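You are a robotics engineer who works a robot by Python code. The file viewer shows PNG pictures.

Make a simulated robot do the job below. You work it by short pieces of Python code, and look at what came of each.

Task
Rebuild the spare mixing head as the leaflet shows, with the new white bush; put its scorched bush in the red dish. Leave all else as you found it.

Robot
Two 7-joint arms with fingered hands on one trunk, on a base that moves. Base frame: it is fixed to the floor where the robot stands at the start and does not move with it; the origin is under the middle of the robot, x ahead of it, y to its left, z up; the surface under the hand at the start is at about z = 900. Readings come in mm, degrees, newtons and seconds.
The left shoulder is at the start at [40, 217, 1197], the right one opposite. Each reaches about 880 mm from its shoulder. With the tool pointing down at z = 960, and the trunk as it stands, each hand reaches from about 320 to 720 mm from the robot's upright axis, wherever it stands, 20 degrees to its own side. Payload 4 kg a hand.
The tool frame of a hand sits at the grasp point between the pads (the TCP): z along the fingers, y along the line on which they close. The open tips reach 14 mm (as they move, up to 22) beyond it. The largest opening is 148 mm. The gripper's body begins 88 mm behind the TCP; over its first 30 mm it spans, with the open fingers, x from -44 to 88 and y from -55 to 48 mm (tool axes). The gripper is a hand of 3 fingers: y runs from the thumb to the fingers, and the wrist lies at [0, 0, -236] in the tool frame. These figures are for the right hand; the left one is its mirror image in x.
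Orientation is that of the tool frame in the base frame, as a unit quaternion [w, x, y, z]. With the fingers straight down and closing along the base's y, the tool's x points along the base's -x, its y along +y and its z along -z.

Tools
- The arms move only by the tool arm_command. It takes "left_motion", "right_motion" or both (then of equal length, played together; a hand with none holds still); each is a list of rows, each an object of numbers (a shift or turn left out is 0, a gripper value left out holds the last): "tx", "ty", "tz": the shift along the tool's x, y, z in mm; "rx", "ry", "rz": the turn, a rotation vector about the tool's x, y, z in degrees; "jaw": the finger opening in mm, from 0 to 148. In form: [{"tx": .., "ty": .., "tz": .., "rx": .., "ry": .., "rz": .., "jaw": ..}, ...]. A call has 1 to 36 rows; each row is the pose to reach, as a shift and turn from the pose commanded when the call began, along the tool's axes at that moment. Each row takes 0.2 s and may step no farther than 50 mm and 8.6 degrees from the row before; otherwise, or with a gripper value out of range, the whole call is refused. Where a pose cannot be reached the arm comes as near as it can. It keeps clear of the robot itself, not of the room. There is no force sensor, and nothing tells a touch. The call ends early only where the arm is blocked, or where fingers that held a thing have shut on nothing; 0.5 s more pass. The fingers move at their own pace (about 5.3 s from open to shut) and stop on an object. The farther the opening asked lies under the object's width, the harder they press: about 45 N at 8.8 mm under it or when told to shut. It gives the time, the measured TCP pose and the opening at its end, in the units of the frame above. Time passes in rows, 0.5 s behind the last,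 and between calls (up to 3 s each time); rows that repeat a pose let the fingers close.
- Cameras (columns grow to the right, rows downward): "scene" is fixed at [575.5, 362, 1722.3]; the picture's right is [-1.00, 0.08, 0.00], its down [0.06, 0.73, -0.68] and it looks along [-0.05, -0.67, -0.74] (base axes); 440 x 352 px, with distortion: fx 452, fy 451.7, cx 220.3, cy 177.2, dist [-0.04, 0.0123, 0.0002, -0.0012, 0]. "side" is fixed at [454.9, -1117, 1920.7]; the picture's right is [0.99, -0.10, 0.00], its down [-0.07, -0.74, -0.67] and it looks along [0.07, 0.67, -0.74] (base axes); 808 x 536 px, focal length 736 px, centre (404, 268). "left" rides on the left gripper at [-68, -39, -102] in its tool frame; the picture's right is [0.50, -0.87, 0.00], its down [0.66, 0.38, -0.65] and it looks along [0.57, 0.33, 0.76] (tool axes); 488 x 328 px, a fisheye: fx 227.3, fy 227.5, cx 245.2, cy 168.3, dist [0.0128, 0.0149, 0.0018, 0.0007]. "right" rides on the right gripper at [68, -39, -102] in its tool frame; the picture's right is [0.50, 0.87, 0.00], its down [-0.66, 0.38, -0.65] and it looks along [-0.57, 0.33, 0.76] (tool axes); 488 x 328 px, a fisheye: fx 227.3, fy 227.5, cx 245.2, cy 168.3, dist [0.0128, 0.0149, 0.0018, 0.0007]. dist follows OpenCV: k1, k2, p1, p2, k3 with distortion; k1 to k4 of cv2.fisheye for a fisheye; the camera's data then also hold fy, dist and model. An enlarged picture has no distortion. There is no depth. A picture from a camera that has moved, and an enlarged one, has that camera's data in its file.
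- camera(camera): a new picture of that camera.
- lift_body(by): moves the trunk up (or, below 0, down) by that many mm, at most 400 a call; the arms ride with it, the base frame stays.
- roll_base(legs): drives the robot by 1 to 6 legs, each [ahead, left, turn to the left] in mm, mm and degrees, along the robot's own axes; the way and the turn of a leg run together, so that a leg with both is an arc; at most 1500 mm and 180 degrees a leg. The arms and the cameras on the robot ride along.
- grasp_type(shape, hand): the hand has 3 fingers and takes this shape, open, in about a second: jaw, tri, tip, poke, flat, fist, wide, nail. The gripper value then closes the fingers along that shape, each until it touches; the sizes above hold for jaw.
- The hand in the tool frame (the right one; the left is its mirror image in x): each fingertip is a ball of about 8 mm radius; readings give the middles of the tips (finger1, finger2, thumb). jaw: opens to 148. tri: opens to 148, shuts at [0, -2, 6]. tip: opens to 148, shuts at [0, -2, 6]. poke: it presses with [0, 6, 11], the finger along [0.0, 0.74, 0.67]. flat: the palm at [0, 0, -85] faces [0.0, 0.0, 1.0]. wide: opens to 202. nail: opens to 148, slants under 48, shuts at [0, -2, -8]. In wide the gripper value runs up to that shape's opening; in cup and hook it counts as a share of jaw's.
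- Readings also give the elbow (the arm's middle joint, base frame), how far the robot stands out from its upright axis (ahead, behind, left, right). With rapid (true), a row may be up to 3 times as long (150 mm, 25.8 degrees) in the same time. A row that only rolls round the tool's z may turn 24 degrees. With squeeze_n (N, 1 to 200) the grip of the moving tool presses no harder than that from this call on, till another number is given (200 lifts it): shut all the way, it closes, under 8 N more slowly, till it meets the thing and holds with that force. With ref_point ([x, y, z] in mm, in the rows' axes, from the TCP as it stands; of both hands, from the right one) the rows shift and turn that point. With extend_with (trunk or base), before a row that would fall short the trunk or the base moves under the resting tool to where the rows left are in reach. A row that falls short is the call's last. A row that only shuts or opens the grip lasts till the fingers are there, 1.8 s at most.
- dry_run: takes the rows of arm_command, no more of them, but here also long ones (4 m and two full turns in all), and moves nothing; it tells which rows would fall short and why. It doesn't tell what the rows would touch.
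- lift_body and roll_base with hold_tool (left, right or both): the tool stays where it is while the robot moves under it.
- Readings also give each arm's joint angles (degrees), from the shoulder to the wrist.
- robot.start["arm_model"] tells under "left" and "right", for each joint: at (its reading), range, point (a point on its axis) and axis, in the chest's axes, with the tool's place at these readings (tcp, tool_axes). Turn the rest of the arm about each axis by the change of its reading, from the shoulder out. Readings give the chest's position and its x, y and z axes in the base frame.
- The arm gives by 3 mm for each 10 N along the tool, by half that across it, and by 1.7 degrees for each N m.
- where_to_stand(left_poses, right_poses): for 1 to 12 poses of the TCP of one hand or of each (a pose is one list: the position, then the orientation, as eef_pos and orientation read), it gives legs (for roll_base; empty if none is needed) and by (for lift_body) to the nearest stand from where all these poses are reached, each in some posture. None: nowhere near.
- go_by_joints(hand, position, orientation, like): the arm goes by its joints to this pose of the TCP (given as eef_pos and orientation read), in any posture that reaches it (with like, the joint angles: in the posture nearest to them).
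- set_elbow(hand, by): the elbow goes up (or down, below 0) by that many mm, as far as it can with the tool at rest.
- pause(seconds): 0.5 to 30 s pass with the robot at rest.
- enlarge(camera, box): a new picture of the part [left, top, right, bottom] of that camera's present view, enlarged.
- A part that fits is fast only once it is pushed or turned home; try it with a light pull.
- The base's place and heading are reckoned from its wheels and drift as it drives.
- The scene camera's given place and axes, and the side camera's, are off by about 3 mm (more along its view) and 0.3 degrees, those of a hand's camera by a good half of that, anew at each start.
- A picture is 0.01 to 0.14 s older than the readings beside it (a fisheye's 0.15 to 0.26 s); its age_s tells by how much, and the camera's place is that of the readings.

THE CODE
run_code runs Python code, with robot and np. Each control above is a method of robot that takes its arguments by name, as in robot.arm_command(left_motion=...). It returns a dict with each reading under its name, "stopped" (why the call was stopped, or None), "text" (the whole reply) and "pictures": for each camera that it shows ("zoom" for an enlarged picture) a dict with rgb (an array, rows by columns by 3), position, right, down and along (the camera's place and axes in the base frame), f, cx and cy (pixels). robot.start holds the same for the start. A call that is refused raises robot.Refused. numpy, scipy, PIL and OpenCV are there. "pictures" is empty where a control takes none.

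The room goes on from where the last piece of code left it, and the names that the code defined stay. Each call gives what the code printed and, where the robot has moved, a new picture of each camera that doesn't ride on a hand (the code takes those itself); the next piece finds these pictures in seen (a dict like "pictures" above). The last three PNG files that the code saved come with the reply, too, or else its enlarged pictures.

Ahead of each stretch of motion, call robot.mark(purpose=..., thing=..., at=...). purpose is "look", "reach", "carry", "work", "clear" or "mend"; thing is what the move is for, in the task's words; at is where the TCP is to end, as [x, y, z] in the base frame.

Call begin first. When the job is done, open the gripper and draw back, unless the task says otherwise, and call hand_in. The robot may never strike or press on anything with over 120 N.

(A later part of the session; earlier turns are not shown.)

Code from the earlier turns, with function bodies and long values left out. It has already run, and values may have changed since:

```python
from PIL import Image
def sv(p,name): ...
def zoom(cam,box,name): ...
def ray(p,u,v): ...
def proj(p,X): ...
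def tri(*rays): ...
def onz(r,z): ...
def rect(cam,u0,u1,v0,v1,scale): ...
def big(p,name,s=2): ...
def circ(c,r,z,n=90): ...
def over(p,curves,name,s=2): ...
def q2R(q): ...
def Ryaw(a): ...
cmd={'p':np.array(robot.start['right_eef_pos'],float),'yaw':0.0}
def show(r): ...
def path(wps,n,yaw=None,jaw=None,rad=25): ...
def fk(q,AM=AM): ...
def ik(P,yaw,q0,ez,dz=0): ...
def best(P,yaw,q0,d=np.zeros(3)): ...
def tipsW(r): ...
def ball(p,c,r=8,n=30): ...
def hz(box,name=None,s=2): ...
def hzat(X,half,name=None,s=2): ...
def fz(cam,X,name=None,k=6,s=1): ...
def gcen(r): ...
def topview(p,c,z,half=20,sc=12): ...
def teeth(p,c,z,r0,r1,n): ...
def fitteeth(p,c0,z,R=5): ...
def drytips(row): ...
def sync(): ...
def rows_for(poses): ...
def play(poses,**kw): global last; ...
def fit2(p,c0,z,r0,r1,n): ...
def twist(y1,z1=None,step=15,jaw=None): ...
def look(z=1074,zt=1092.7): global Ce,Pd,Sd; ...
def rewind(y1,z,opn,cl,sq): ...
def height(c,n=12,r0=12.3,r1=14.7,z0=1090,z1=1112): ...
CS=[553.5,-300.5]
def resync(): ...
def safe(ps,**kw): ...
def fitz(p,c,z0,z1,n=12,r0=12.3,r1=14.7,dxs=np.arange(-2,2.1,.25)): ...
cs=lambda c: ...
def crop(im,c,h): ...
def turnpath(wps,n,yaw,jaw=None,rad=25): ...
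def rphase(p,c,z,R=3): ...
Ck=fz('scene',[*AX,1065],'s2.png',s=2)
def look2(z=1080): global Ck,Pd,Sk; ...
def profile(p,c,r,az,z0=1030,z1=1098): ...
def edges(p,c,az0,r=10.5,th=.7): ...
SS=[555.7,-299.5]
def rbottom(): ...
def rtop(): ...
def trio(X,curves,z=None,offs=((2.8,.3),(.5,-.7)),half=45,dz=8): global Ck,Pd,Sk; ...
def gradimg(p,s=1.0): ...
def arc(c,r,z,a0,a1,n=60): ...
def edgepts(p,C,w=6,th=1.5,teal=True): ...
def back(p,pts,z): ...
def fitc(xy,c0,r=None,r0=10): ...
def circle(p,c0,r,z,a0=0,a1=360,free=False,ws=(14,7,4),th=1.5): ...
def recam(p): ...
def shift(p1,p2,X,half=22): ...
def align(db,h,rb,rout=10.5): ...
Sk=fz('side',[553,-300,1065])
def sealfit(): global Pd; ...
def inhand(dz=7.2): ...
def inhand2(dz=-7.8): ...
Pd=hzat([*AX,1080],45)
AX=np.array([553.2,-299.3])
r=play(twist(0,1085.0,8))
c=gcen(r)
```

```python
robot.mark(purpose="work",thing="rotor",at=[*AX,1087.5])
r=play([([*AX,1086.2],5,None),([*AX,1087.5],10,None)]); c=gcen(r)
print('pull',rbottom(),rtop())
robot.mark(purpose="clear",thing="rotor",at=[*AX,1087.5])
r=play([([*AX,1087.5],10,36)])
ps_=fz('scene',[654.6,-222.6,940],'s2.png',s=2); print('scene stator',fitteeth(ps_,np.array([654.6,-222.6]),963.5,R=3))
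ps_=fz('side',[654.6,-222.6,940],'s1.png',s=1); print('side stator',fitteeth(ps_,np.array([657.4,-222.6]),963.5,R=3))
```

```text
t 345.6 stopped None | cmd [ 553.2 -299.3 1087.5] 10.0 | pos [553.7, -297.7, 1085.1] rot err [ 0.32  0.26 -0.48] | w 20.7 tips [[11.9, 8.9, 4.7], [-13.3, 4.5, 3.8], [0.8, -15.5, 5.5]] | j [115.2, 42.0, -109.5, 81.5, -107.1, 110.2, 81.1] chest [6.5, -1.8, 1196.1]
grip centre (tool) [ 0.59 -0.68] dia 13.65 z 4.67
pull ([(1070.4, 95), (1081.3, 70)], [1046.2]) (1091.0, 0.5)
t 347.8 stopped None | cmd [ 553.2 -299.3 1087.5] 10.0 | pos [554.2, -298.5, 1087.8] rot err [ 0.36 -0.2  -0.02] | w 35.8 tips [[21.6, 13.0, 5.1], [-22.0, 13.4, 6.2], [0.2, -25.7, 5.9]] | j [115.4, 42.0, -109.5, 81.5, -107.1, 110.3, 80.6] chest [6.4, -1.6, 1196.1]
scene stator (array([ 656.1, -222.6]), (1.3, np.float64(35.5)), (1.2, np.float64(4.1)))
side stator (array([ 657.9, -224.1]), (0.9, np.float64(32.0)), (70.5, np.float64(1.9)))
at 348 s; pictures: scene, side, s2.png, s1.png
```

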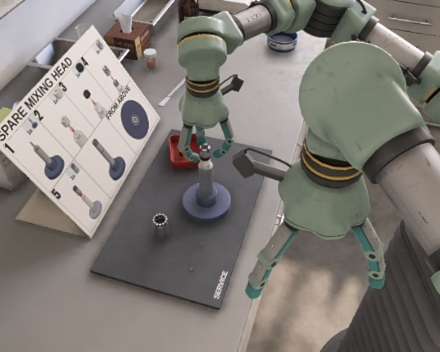

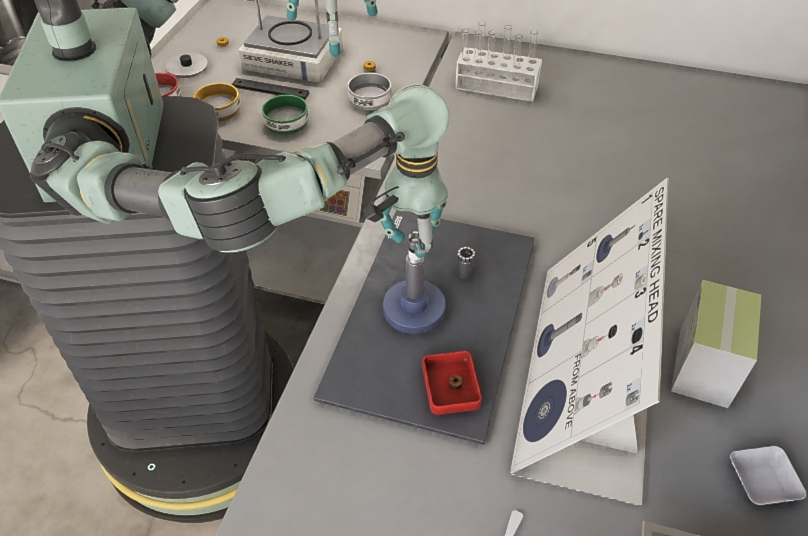

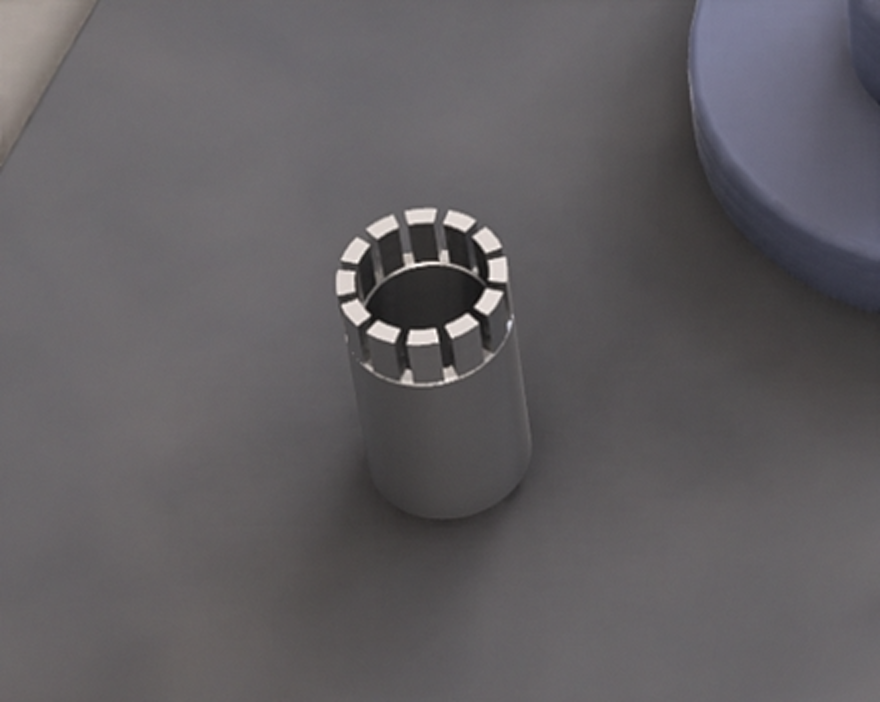

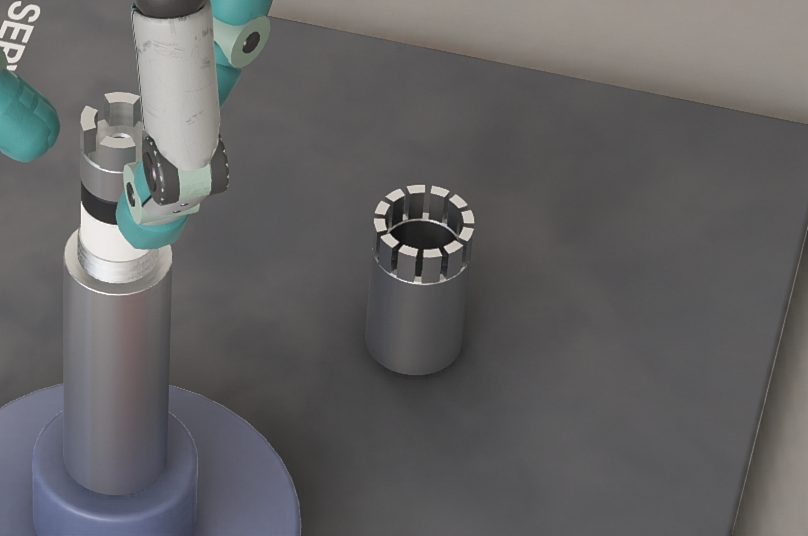

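```python
SC=np.array([654.8,-222.8])
robot.mark(purpose="reach",thing="outer sleeve",at=[*SC,947])
ps=turnpath([[*AX,1128],[*SC,1120],[*SC,982]],19,130,jaw=44,rad=22)
print([ (np.round(p).tolist(),round(y)) for p,y,j in ps])
r=safe(ps)
Pd=hzat([*SC,950],55); over(Pd,[circ(SC,15,909.5),circ(SC,15,953),circ(SC,12,963.5)],'r2.png')
print(fitteeth(Pd,SC,963.5))
az=210+cmd['yaw']
try: print(circle(Pd,SC,15,909.7,az-60,az+60,th=.5))
except Exception as e: print(e)
```

```text
[([553.0, -299.0, 1089.0], 12), ([553.0, -299.0, 1095.0], 17), ([553.0, -299.0, 1105.0], 24), ([555.0, -298.0, 1118.0], 31), ([565.0, -290.0, 1126.0], 38), ([580.0, -279.0, 1126.0], 45), ([597.0, -266.0, 1125.0], 52), ([615.0, -253.0, 1123.0], 59), ([634.0, -239.0, 1122.0], 66), ([651.0, -226.0, 1114.0], 74), ([655.0, -223.0, 1091.0], 81), ([655.0, -223.0, 1069.0], 88), ([655.0, -223.0, 1048.0], 95), ([655.0, -223.0, 1029.0], 102), ([655.0, -223.0, 1013.0], 109), ([655.0, -223.0, 999.0], 116), ([655.0, -223.0, 990.0], 123), ([655.0, -223.0, 984.0], 128), ([655.0, -223.0, 982.0], 130)]
t 352.7 stopped None | cmd [ 654.8 -222.8  982. ] 130.0 | pos [656.4, -222.0, 980.5] rot err [-0.06  0.15  0.2 ] | w 44.0 tips [[25.1, 15.4, 4.4], [-25.8, 15.0, 6.4], [-0.3, -30.1, 5.8]] | j [100.7, 20.2, -113.4, 49.6, -99.5, 98.2, -44.2] chest [6.8, -0.2, 1196.9]
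(array([ 654.3, -224.3]), (0.9, np.float64(27.3)), (71.1, np.float64(4.6)))
(array([ 653.96, -224.21]), 0.03, 90)
at 353 s; pictures: scene, side, r2.png
```

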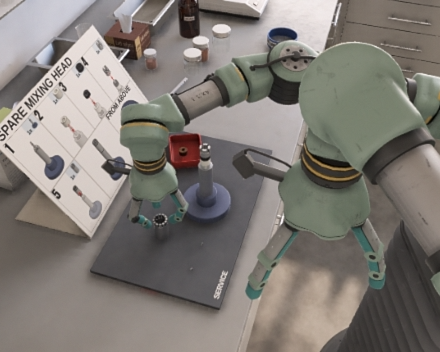

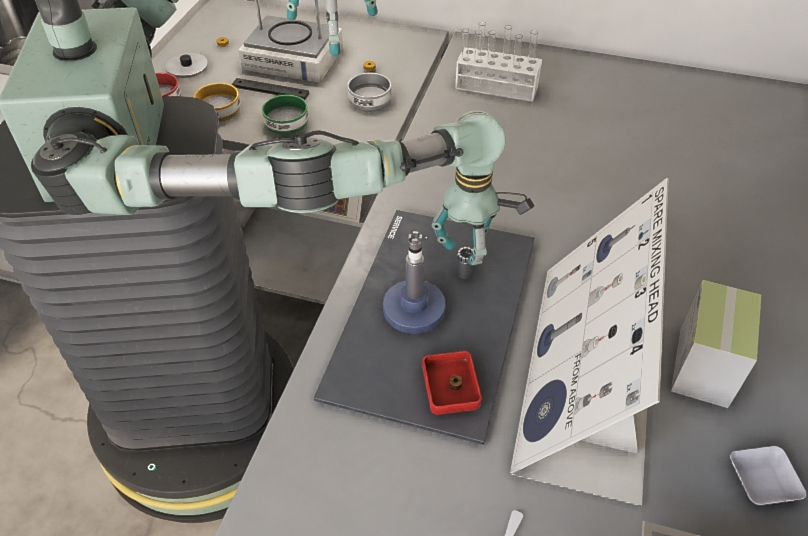

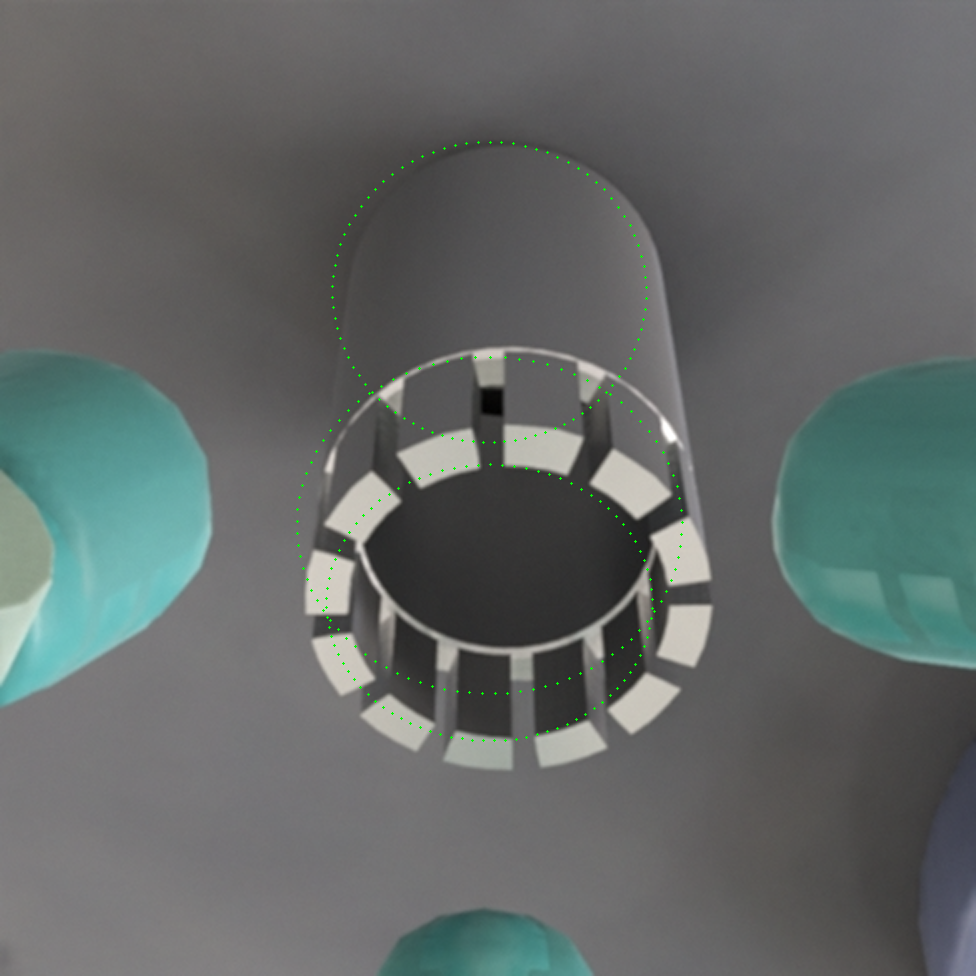

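```python
SC=np.array([654.2,-224.2])
robot.mark(purpose="reach",thing="outer sleeve",at=[*SC,947.5])
r=play(path([[*SC,972],[*SC,947.5]],6,jaw=40,rad=5)+[([*SC,947.5],130,18)],squeeze_n=12); c=gcen(r)
assert r['right_grip_width']>23
robot.mark(purpose="carry",thing="outer sleeve",at=[*AX,1080])
r=play([([*SC,z],130,None) for z in (950,956,965,975)]); gcen(r)
zb=975-38
Pd=hzat([*SC,zb+35],65); over(Pd,[circ(SC,15,zb),circ(SC,15,zb+43.5),circ(SC,12,zb+54)],'r2.png')
print(fitteeth(Pd,SC,zb+54))
try: print(circle(Pd,SC,15,zb,az-60,az+60,th=.5))
except Exception as e: print(e)
```

```text
t 355.3 stopped None | cmd [ 654.2 -224.2  947.5] 130.0 | pos [653.7, -223.0, 946.5] rot err [-0.1   0.05  0.2 ] | w 27.9 tips [[17.6, 10.8, 4.9], [-17.2, 9.5, 4.8], [-0.3, -21.9, 5.8]] | j [97.5, 20.9, -112.9, 50.8, -100.0, 94.4, -41.8] chest [6.9, -0.2, 1196.9]
grip centre (tool) [ 0.62 -1.16] dia 25.53 z 5.17
t 356.6 stopped None | cmd [ 654.2 -224.2  975. ] 130.0 | pos [653.0, -224.2, 976.6] rot err [0.05 0.1  0.2 ] | w 27.5 tips [[15.7, 11.3, 5.0], [-17.2, 9.5, 4.8], [-0.2, -21.2, 4.6]] | j [100.2, 20.7, -113.3, 50.4, -99.7, 97.4, -43.5] chest [6.8, -0.3, 1196.9]
grip centre (tool) [-0.12 -1.1 ] dia 24.2 z 4.8
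(array([ 657.2, -224.2]), (1.5, np.float64(22.5)), (63.4, np.float64(4.2)))
(array([ 655.61, -224.49]), 0.03, 83)
at 357 s; pictures: scene, side, r2.png
```

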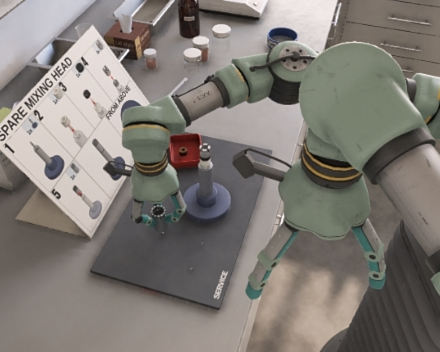

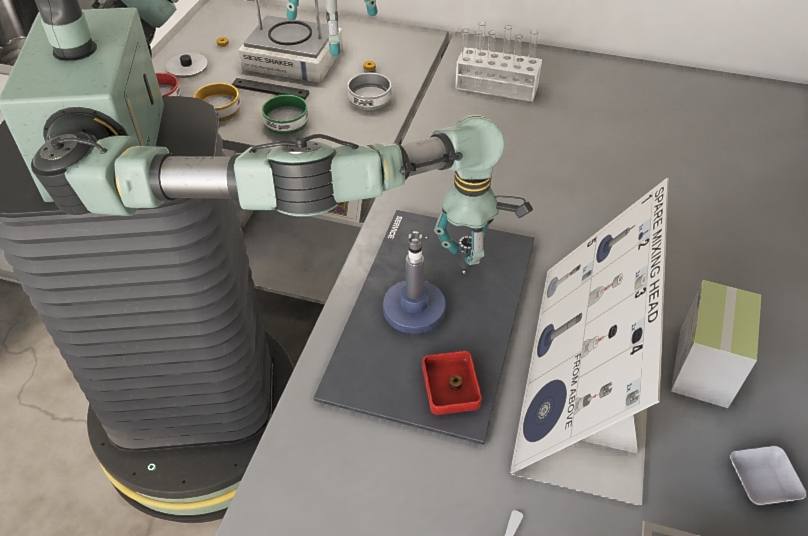

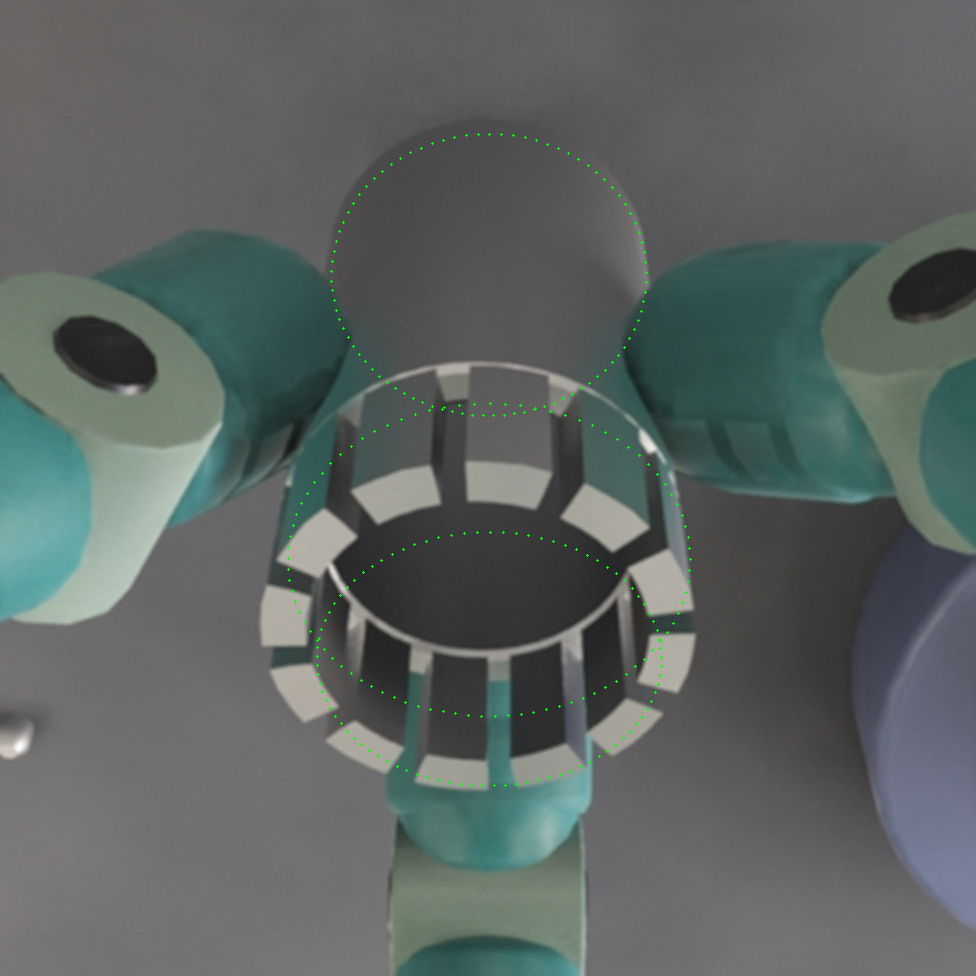

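```python
def fit3(p,c,z,R=3,Z=5):
    b=max((teeth(p,[c[0]+dx,c[1]+dy],z+dz,12.3,14.7,12)[1],dx,dy,dz) for dx in np.arange(-R,R+.1,.5) for dy in np.arange(-R,R+.1,.5) for dz in np.arange(-Z,Z+.1,1))
    return b
Pd=hzat([*SC,zb+35],65); over(Pd,[circ(SC,15,zb-2.8),circ(SC,15,zb+43.5-2.8),circ(SC,12,zb+54-2.8)],'r2.png')
print(fit3(Pd,SC,zb+54))
print(circle(Pd,SC,15,zb-2.8,az-60,az+60,th=.5))
ps_=fz('scene',[654.6,-222.6,965],'s2.png',s=2); print('scene stator',fitteeth(ps_,np.array([655.6,-222.6]),963.5+27.5,R=4))
ps_=fz('side',[654.6,-222.6,965],'s1.png',s=1); print('side stator',fitteeth(ps_,np.array([657.4,-224.1]),963.5+27.5,R=4))
```

```text
(np.float64(25.6), np.float64(2.0), np.float64(0.0), np.float64(-1.0))
(array([ 654.51, -224.09]), 0.07, 82)
scene stator (array([ 657.1, -223.1]), (2.8, np.float64(27.7)), (2.4, np.float64(3.6)))
side stator (array([ 658.9, -224.1]), (1.3, np.float64(18.8)), (69.3, np.float64(1.9)))
at 357 s; pictures: r2.png, s2.png, s1.png
```

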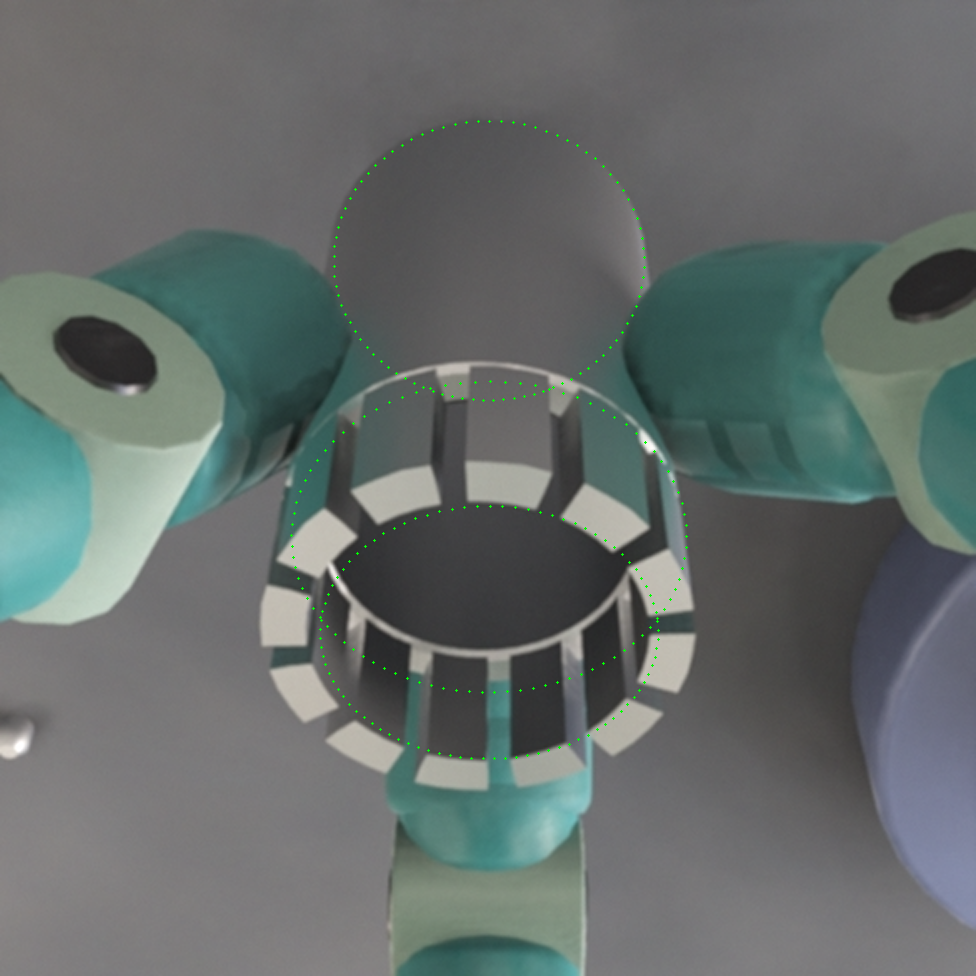

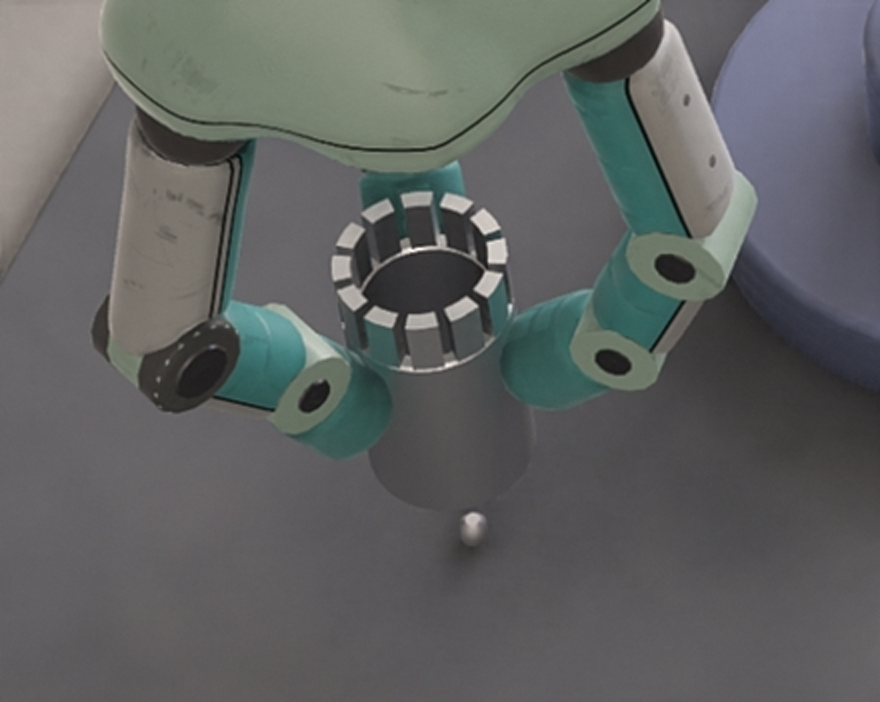

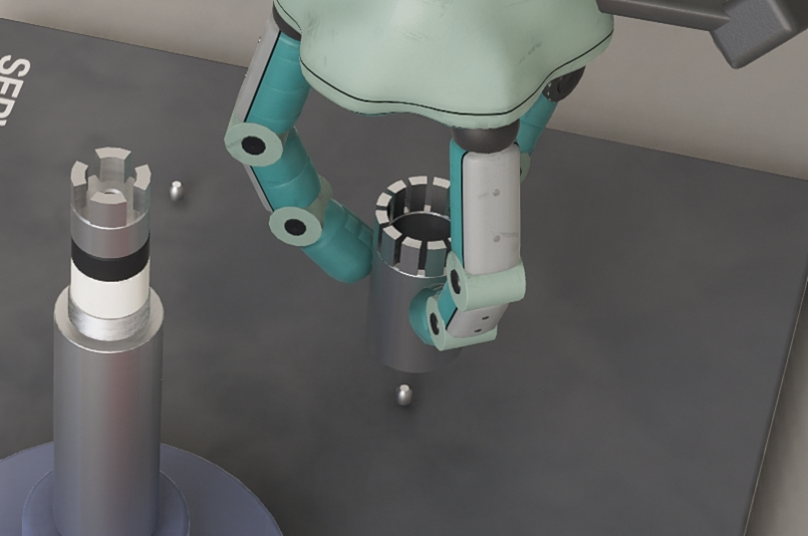

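```python
robot.mark(purpose="carry",thing="outer sleeve",at=[*AX,1138])
# in-hand offset about +1.2 mm in x at yaw 130 -> turns with the hand
a=np.radians(246-130); off=1.1*np.array([np.cos(a),np.sin(a)])
A4=np.array([553.1,-299.0])-off; print(A4)
ps=turnpath([[*SC,1153],[*A4,1153],[*A4,1138]],21,246,rad=45)
print([ (np.round(p).tolist(),round(y)) for p,y,j in ps])
r=safe(ps); gcen(r)
def align2(db=38.5):
    T=cmd['p']; zb=T[2]-db; az=210+cmd['yaw']
    global Pd,Sk,Ck
    cur=[circ(AX,15,zb),circ(AX,15,zb+54),circ(AX,15,1038.7)]
    Pd=hzat([*AX,zb+22],75); over(Pd,cur,'r2.png')
    X=np.array([*AX,(zb+54+1038)/2]); Sk=fz('side',X); Ck=fz('scene',X)
    o0,o1=np.r_[np.array([556.1,-299.3])-AX,0],np.r_[np.array([554.,-300.5])-AX,0]
    a=over(Sk,[c+o0 for c in cur],None,2); b=over(Ck,[c+o1 for c in cur],None,3)
    Image.fromarray(np.hstack([crop(a,proj(Sk,X+o0)*2,500),crop(b,proj(Ck,X+o1)*3,500)])).save('t1.png')
    for nm,a,kw in (('hand bottom',(Pd,AX,15,zb,az-70,az+70),{}),('hand shoulder',(Pd,AX,15,1038.5,az-80,az+80),{}),
                 ('scene bottom',(Ck,[554,-300.5],15,zb,97-60,97+60),dict(ws=(5,3,2))),('scene shoulder',(Ck,[554,-300.5],15,1038.5,97-90,97+90),dict(ws=(5,3,2))),
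                 ('side bottom',(Sk,[556.1,-299.3],15,zb,263-60,263+60),dict(ws=(5,3,2))),('side shoulder',(Sk,SS,15,1039,263-100,263+100),dict(ws=(5,3,2)))):
        try: print(nm,circle(*a,th=.5,**kw))
        except Exception as e: print(nm,'failed')
    print('hand top',fitteeth(Pd,AX,zb+54,R=3)); print('scene top',fitteeth(Ck,np.array([554,-300.5]),zb+54,R=3)); print('side top',fitteeth(Sk,np.array([556.1,-299.3]),zb+54,R=3))
align2()
```

```text
[ 553.58 -299.99]
[([654.0, -224.0, 977.0], 132), ([654.0, -224.0, 982.0], 136), ([654.0, -224.0, 990.0], 142), ([654.0, -224.0, 1001.0], 148), ([654.0, -224.0, 1015.0], 154), ([654.0, -224.0, 1031.0], 161), ([654.0, -224.0, 1049.0], 167), ([654.0, -224.0, 1069.0], 173), ([654.0, -224.0, 1090.0], 179), ([654.0, -224.0, 1112.0], 185), ([650.0, -227.0, 1134.0], 191), ([637.0, -237.0, 1148.0], 197), ([621.0, -249.0, 1153.0], 203), ([605.0, -261.0, 1153.0], 209), ([590.0, -272.0, 1153.0], 215), ([578.0, -282.0, 1153.0], 222), ([566.0, -290.0, 1152.0], 228), ([558.0, -297.0, 1150.0], 234), ([554.0, -300.0, 1145.0], 240), ([554.0, -300.0, 1140.0], 244), ([554.0, -300.0, 1138.0], 246)]
t 362.2 stopped None | cmd [ 553.58 -299.99 1138.  ] 246.0 | pos [553.3, -298.6, 1138.1] rot err [0.19 0.12 0.08] | w 27.4 tips [[15.7, 11.3, 5.0], [-17.6, 11.1, 6.9], [-0.2, -21.2, 4.6]] | j [125.4, 38.0, -120.1, 76.5, -97.5, 109.8, -160.1] chest [5.8, -0.5, 1194.7]
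grip centre (tool) [-0.88 -0.73] dia 24.96 z 5.5
hand bottom (array([ 554.37, -296.04]), 0.35, 62)
hand shoulder (array([ 553.89, -298.69]), 0.06, 90)
scene bottom (array([ 554.  , -299.73]), 0.1, 86)
scene shoulder (array([ 554.09, -299.99]), 0.14, 90)
side bottom (array([ 555.89, -298.69]), 0.09, 84)
side shoulder (array([ 556.04, -299.15]), 0.09, 87)
hand top (array([ 552.7, -298.8]), (27.3, np.float64(21.4)), (71.2, np.float64(2.8)))
scene top (array([ 554., -300.]), (28.0, np.float64(23.4)), (70.6, np.float64(2.3)))
side top (array([ 555.6, -300.8]), (26.7, np.float64(11.4)), (33.4, np.float64(8.5)))
at 362 s; pictures: scene, side, r2.png, t1.png
```

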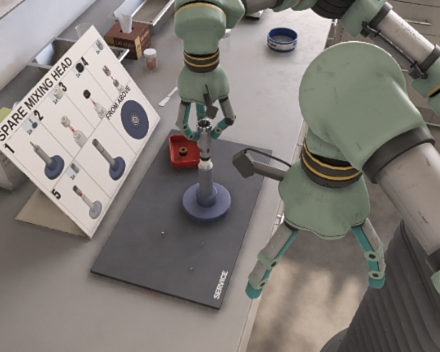

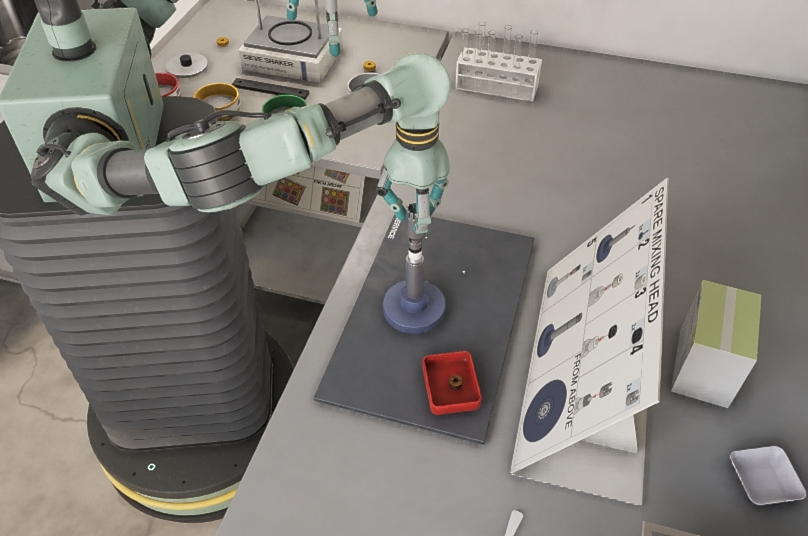

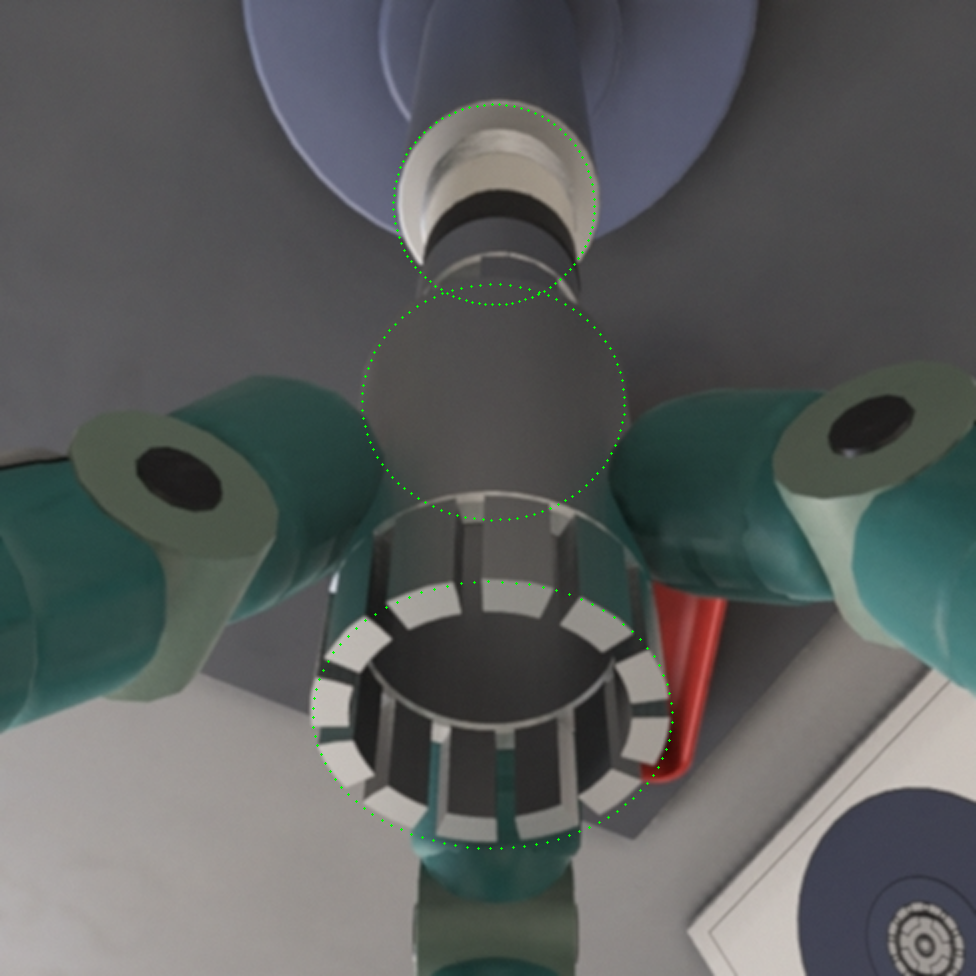

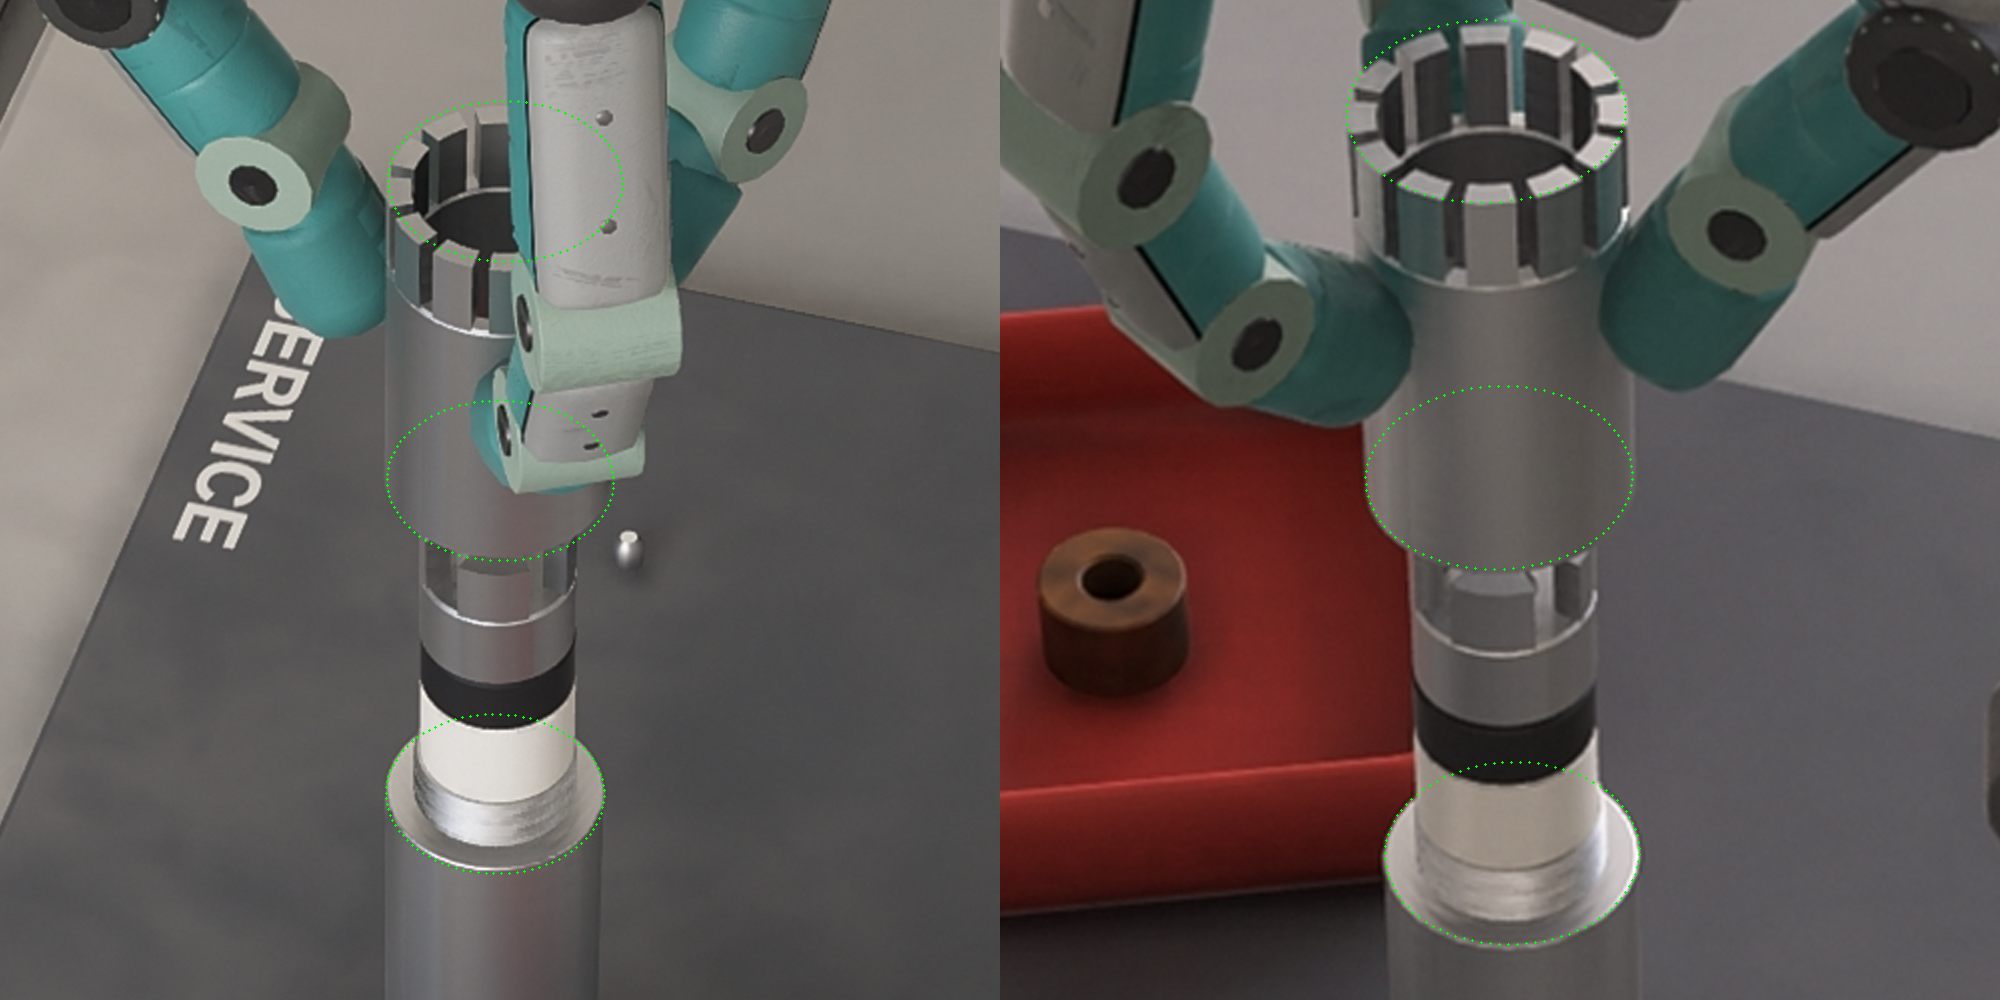

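```python
A4=A4+[.15,-.2]
robot.mark(purpose="carry",thing="outer sleeve",at=[*A4,1080])
r=play([([*A4,z],246,None) for z in (1136.5,1134,1131,1128,1124,1119,1115)]); gcen(r)
align2()
```

```text
t 364.2 stopped None | cmd [ 553.73 -300.19 1115.  ] 246.0 | pos [553.1, -299.0, 1115.6] rot err [0.19 0.12 0.08] | w 27.3 tips [[15.7, 11.3, 5.0], [-16.4, 9.9, 5.8], [-0.2, -21.2, 4.6]] | j [123.2, 39.1, -119.5, 78.7, -97.9, 107.0, -157.4] chest [5.8, -0.5, 1194.7]
grip centre (tool) [ 0.17 -1.24] dia 23.93 z 5.13
hand bottom (array([ 553.19, -298.54]), 0.08, 79)
hand shoulder (array([ 552.61, -299.43]), 0.06, 90)
scene bottom (array([ 554.78, -299.28]), 0.14, 90)
scene shoulder (array([ 554.14, -299.78]), 0.11, 90)
side bottom (array([ 554.84, -299.5 ]), 0.15, 55)
side shoulder (array([ 556.  , -299.19]), 0.1, 84)
hand top (array([ 553.2, -298.8]), (28.7, np.float64(24.3)), (78.0, np.float64(2.7)))
scene top (array([ 555., -300.]), (29.2, np.float64(24.9)), (82.5, np.float64(3.1)))
side top (array([ 557.1, -299.3]), (28.1, np.float64(13.6)), (32.6, np.float64(8.5)))
at 364 s; pictures: scene, side, r2.png, t1.png
```

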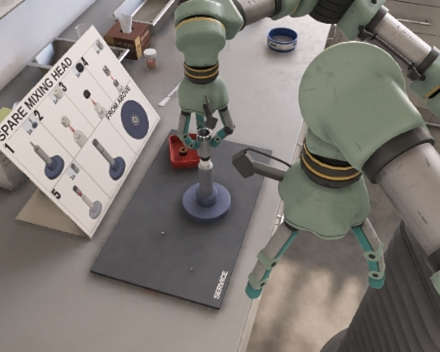

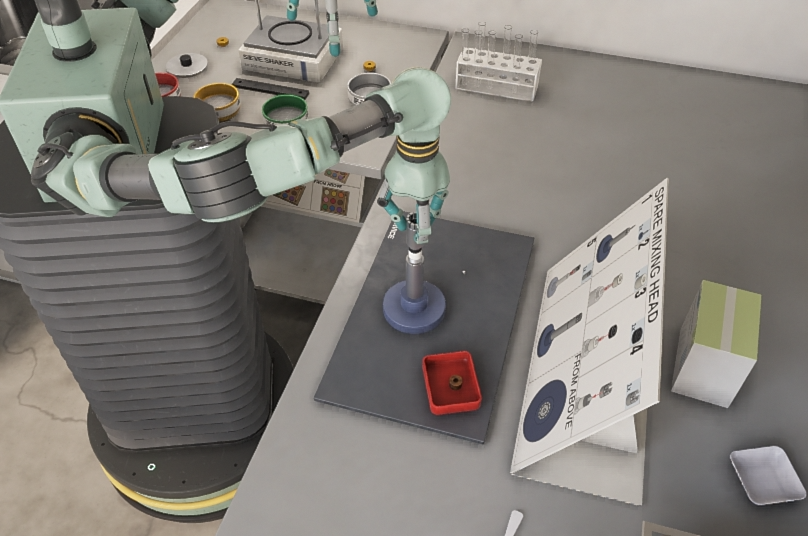

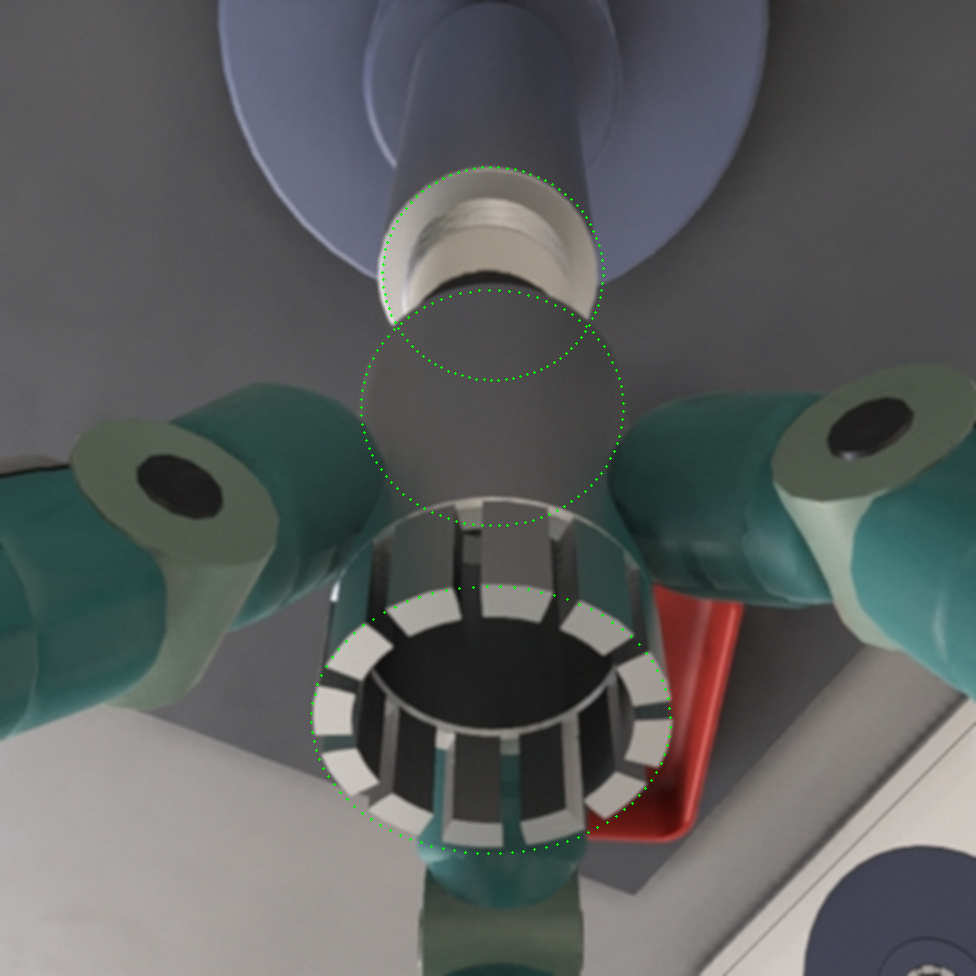

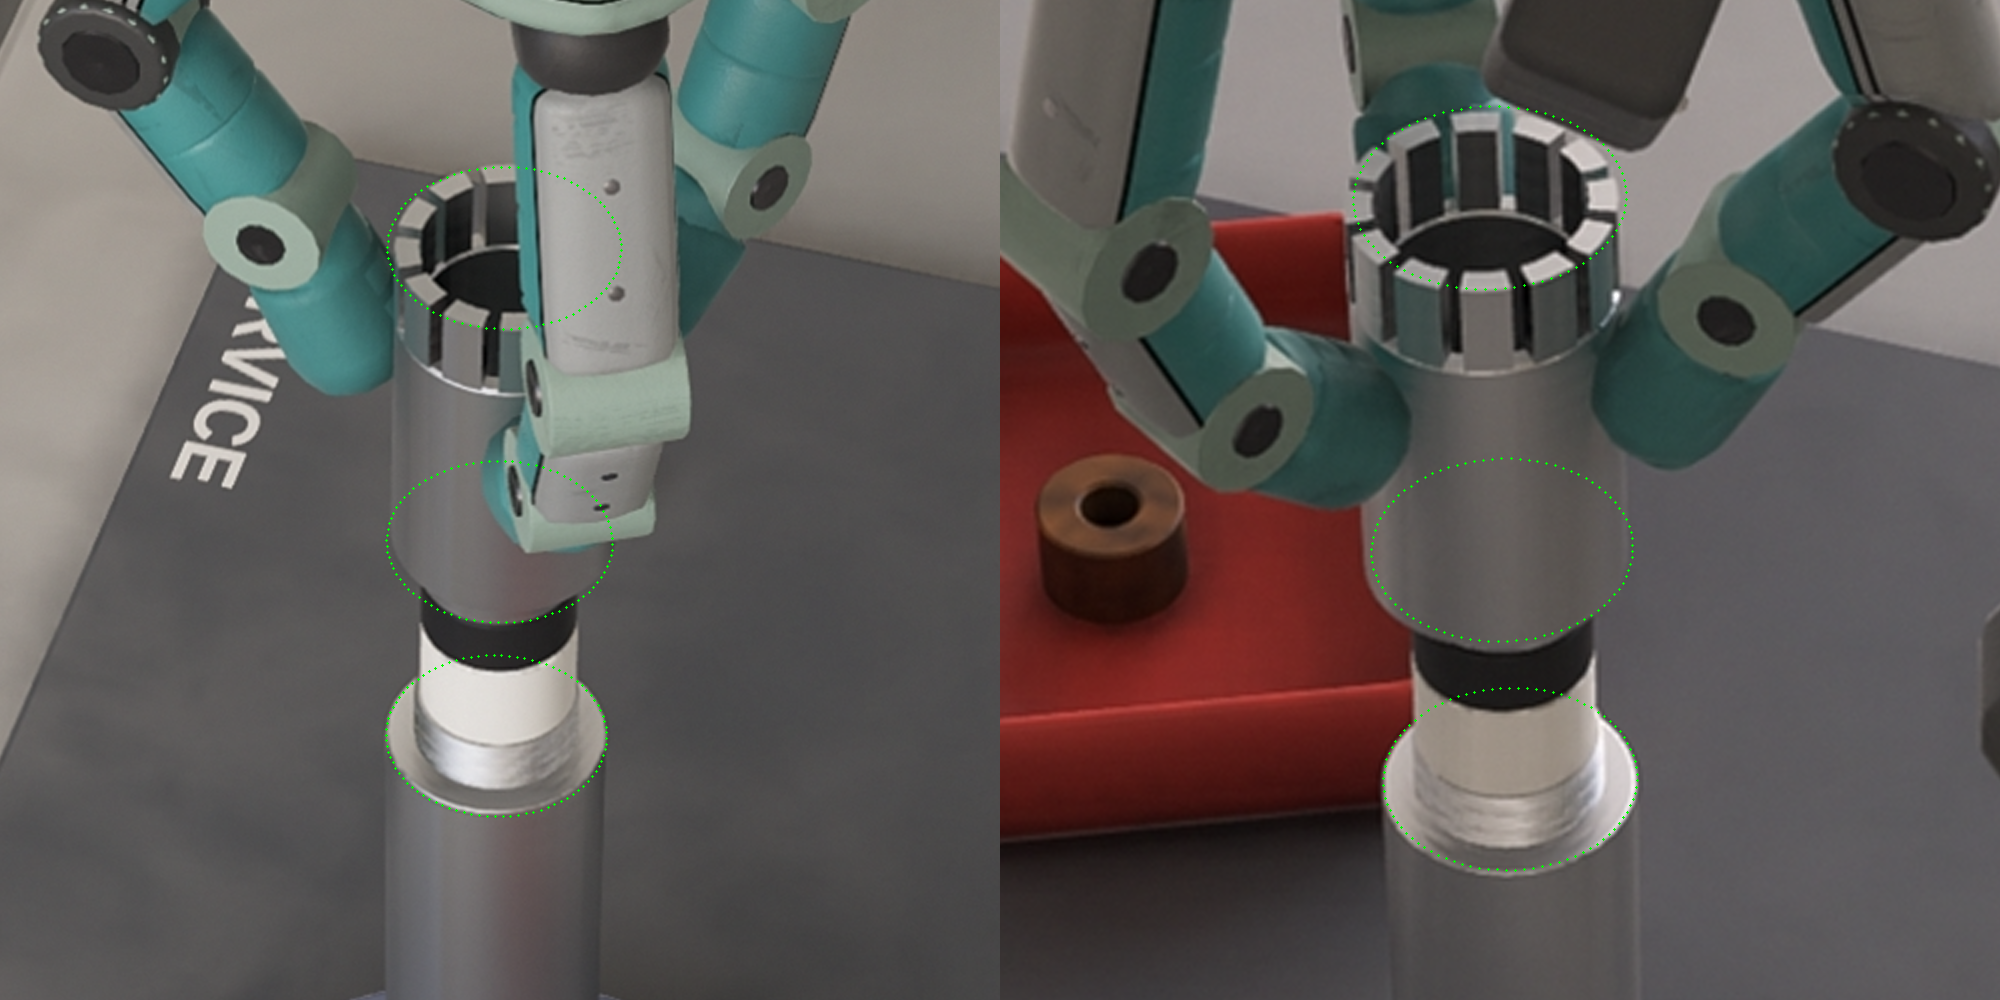

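```python
A4=A4+[-.55,-.15]
robot.mark(purpose="carry",thing="outer sleeve",at=[*A4,1080])
r=play([([*A4,z],246,None) for z in (1112,1106,1099,1093,1088.5,1085.5,1083,1081.2,1080)]); gcen(r)
align2(37.3); print(height(CS))
```

```text
t 366.2 stopped None | cmd [ 553.18 -300.34 1080.  ] 246.0 | pos [553.1, -299.0, 1082.5] rot err [ 0.16 -0.03  0.08] | w 26.8 tips [[15.7, 11.3, 5.0], [-16.4, 9.9, 5.8], [-0.2, -21.2, 4.6]] | j [120.0, 40.7, -118.8, 81.9, -98.9, 102.8, -153.5] chest [6.0, -0.6, 1194.8]
grip centre (tool) [ 0.17 -1.24] dia 23.93 z 5.13
hand bottom (array([ 552.87, -296.69]), 0.11, 87)
hand shoulder (array([ 552.89, -298.38]), 0.08, 85)
scene bottom (array([ 554.1 , -300.66]), 0.07, 82)
scene shoulder (array([ 553.74, -300.7 ]), 0.09, 83)
side bottom (array([ 557.94, -300.39]), 0.24, 48)
side shoulder (array([ 556.26, -298.36]), 0.08, 84)
hand top (array([ 552.7, -297.3]), (28.0, np.float64(21.8)), (54.1, np.float64(4.4)))
scene top (array([ 554., -300.]), (28.8, np.float64(20.8)), (72.6, np.float64(3.1)))
side top (array([ 555.6, -298.8]), (26.8, np.float64(12.1)), (30.2, np.float64(8.0)))
(np.float64(1096.6), 0.5, (28.8, np.float64(20.9)))
at 366 s; pictures: scene, side, r2.png, t1.png
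```

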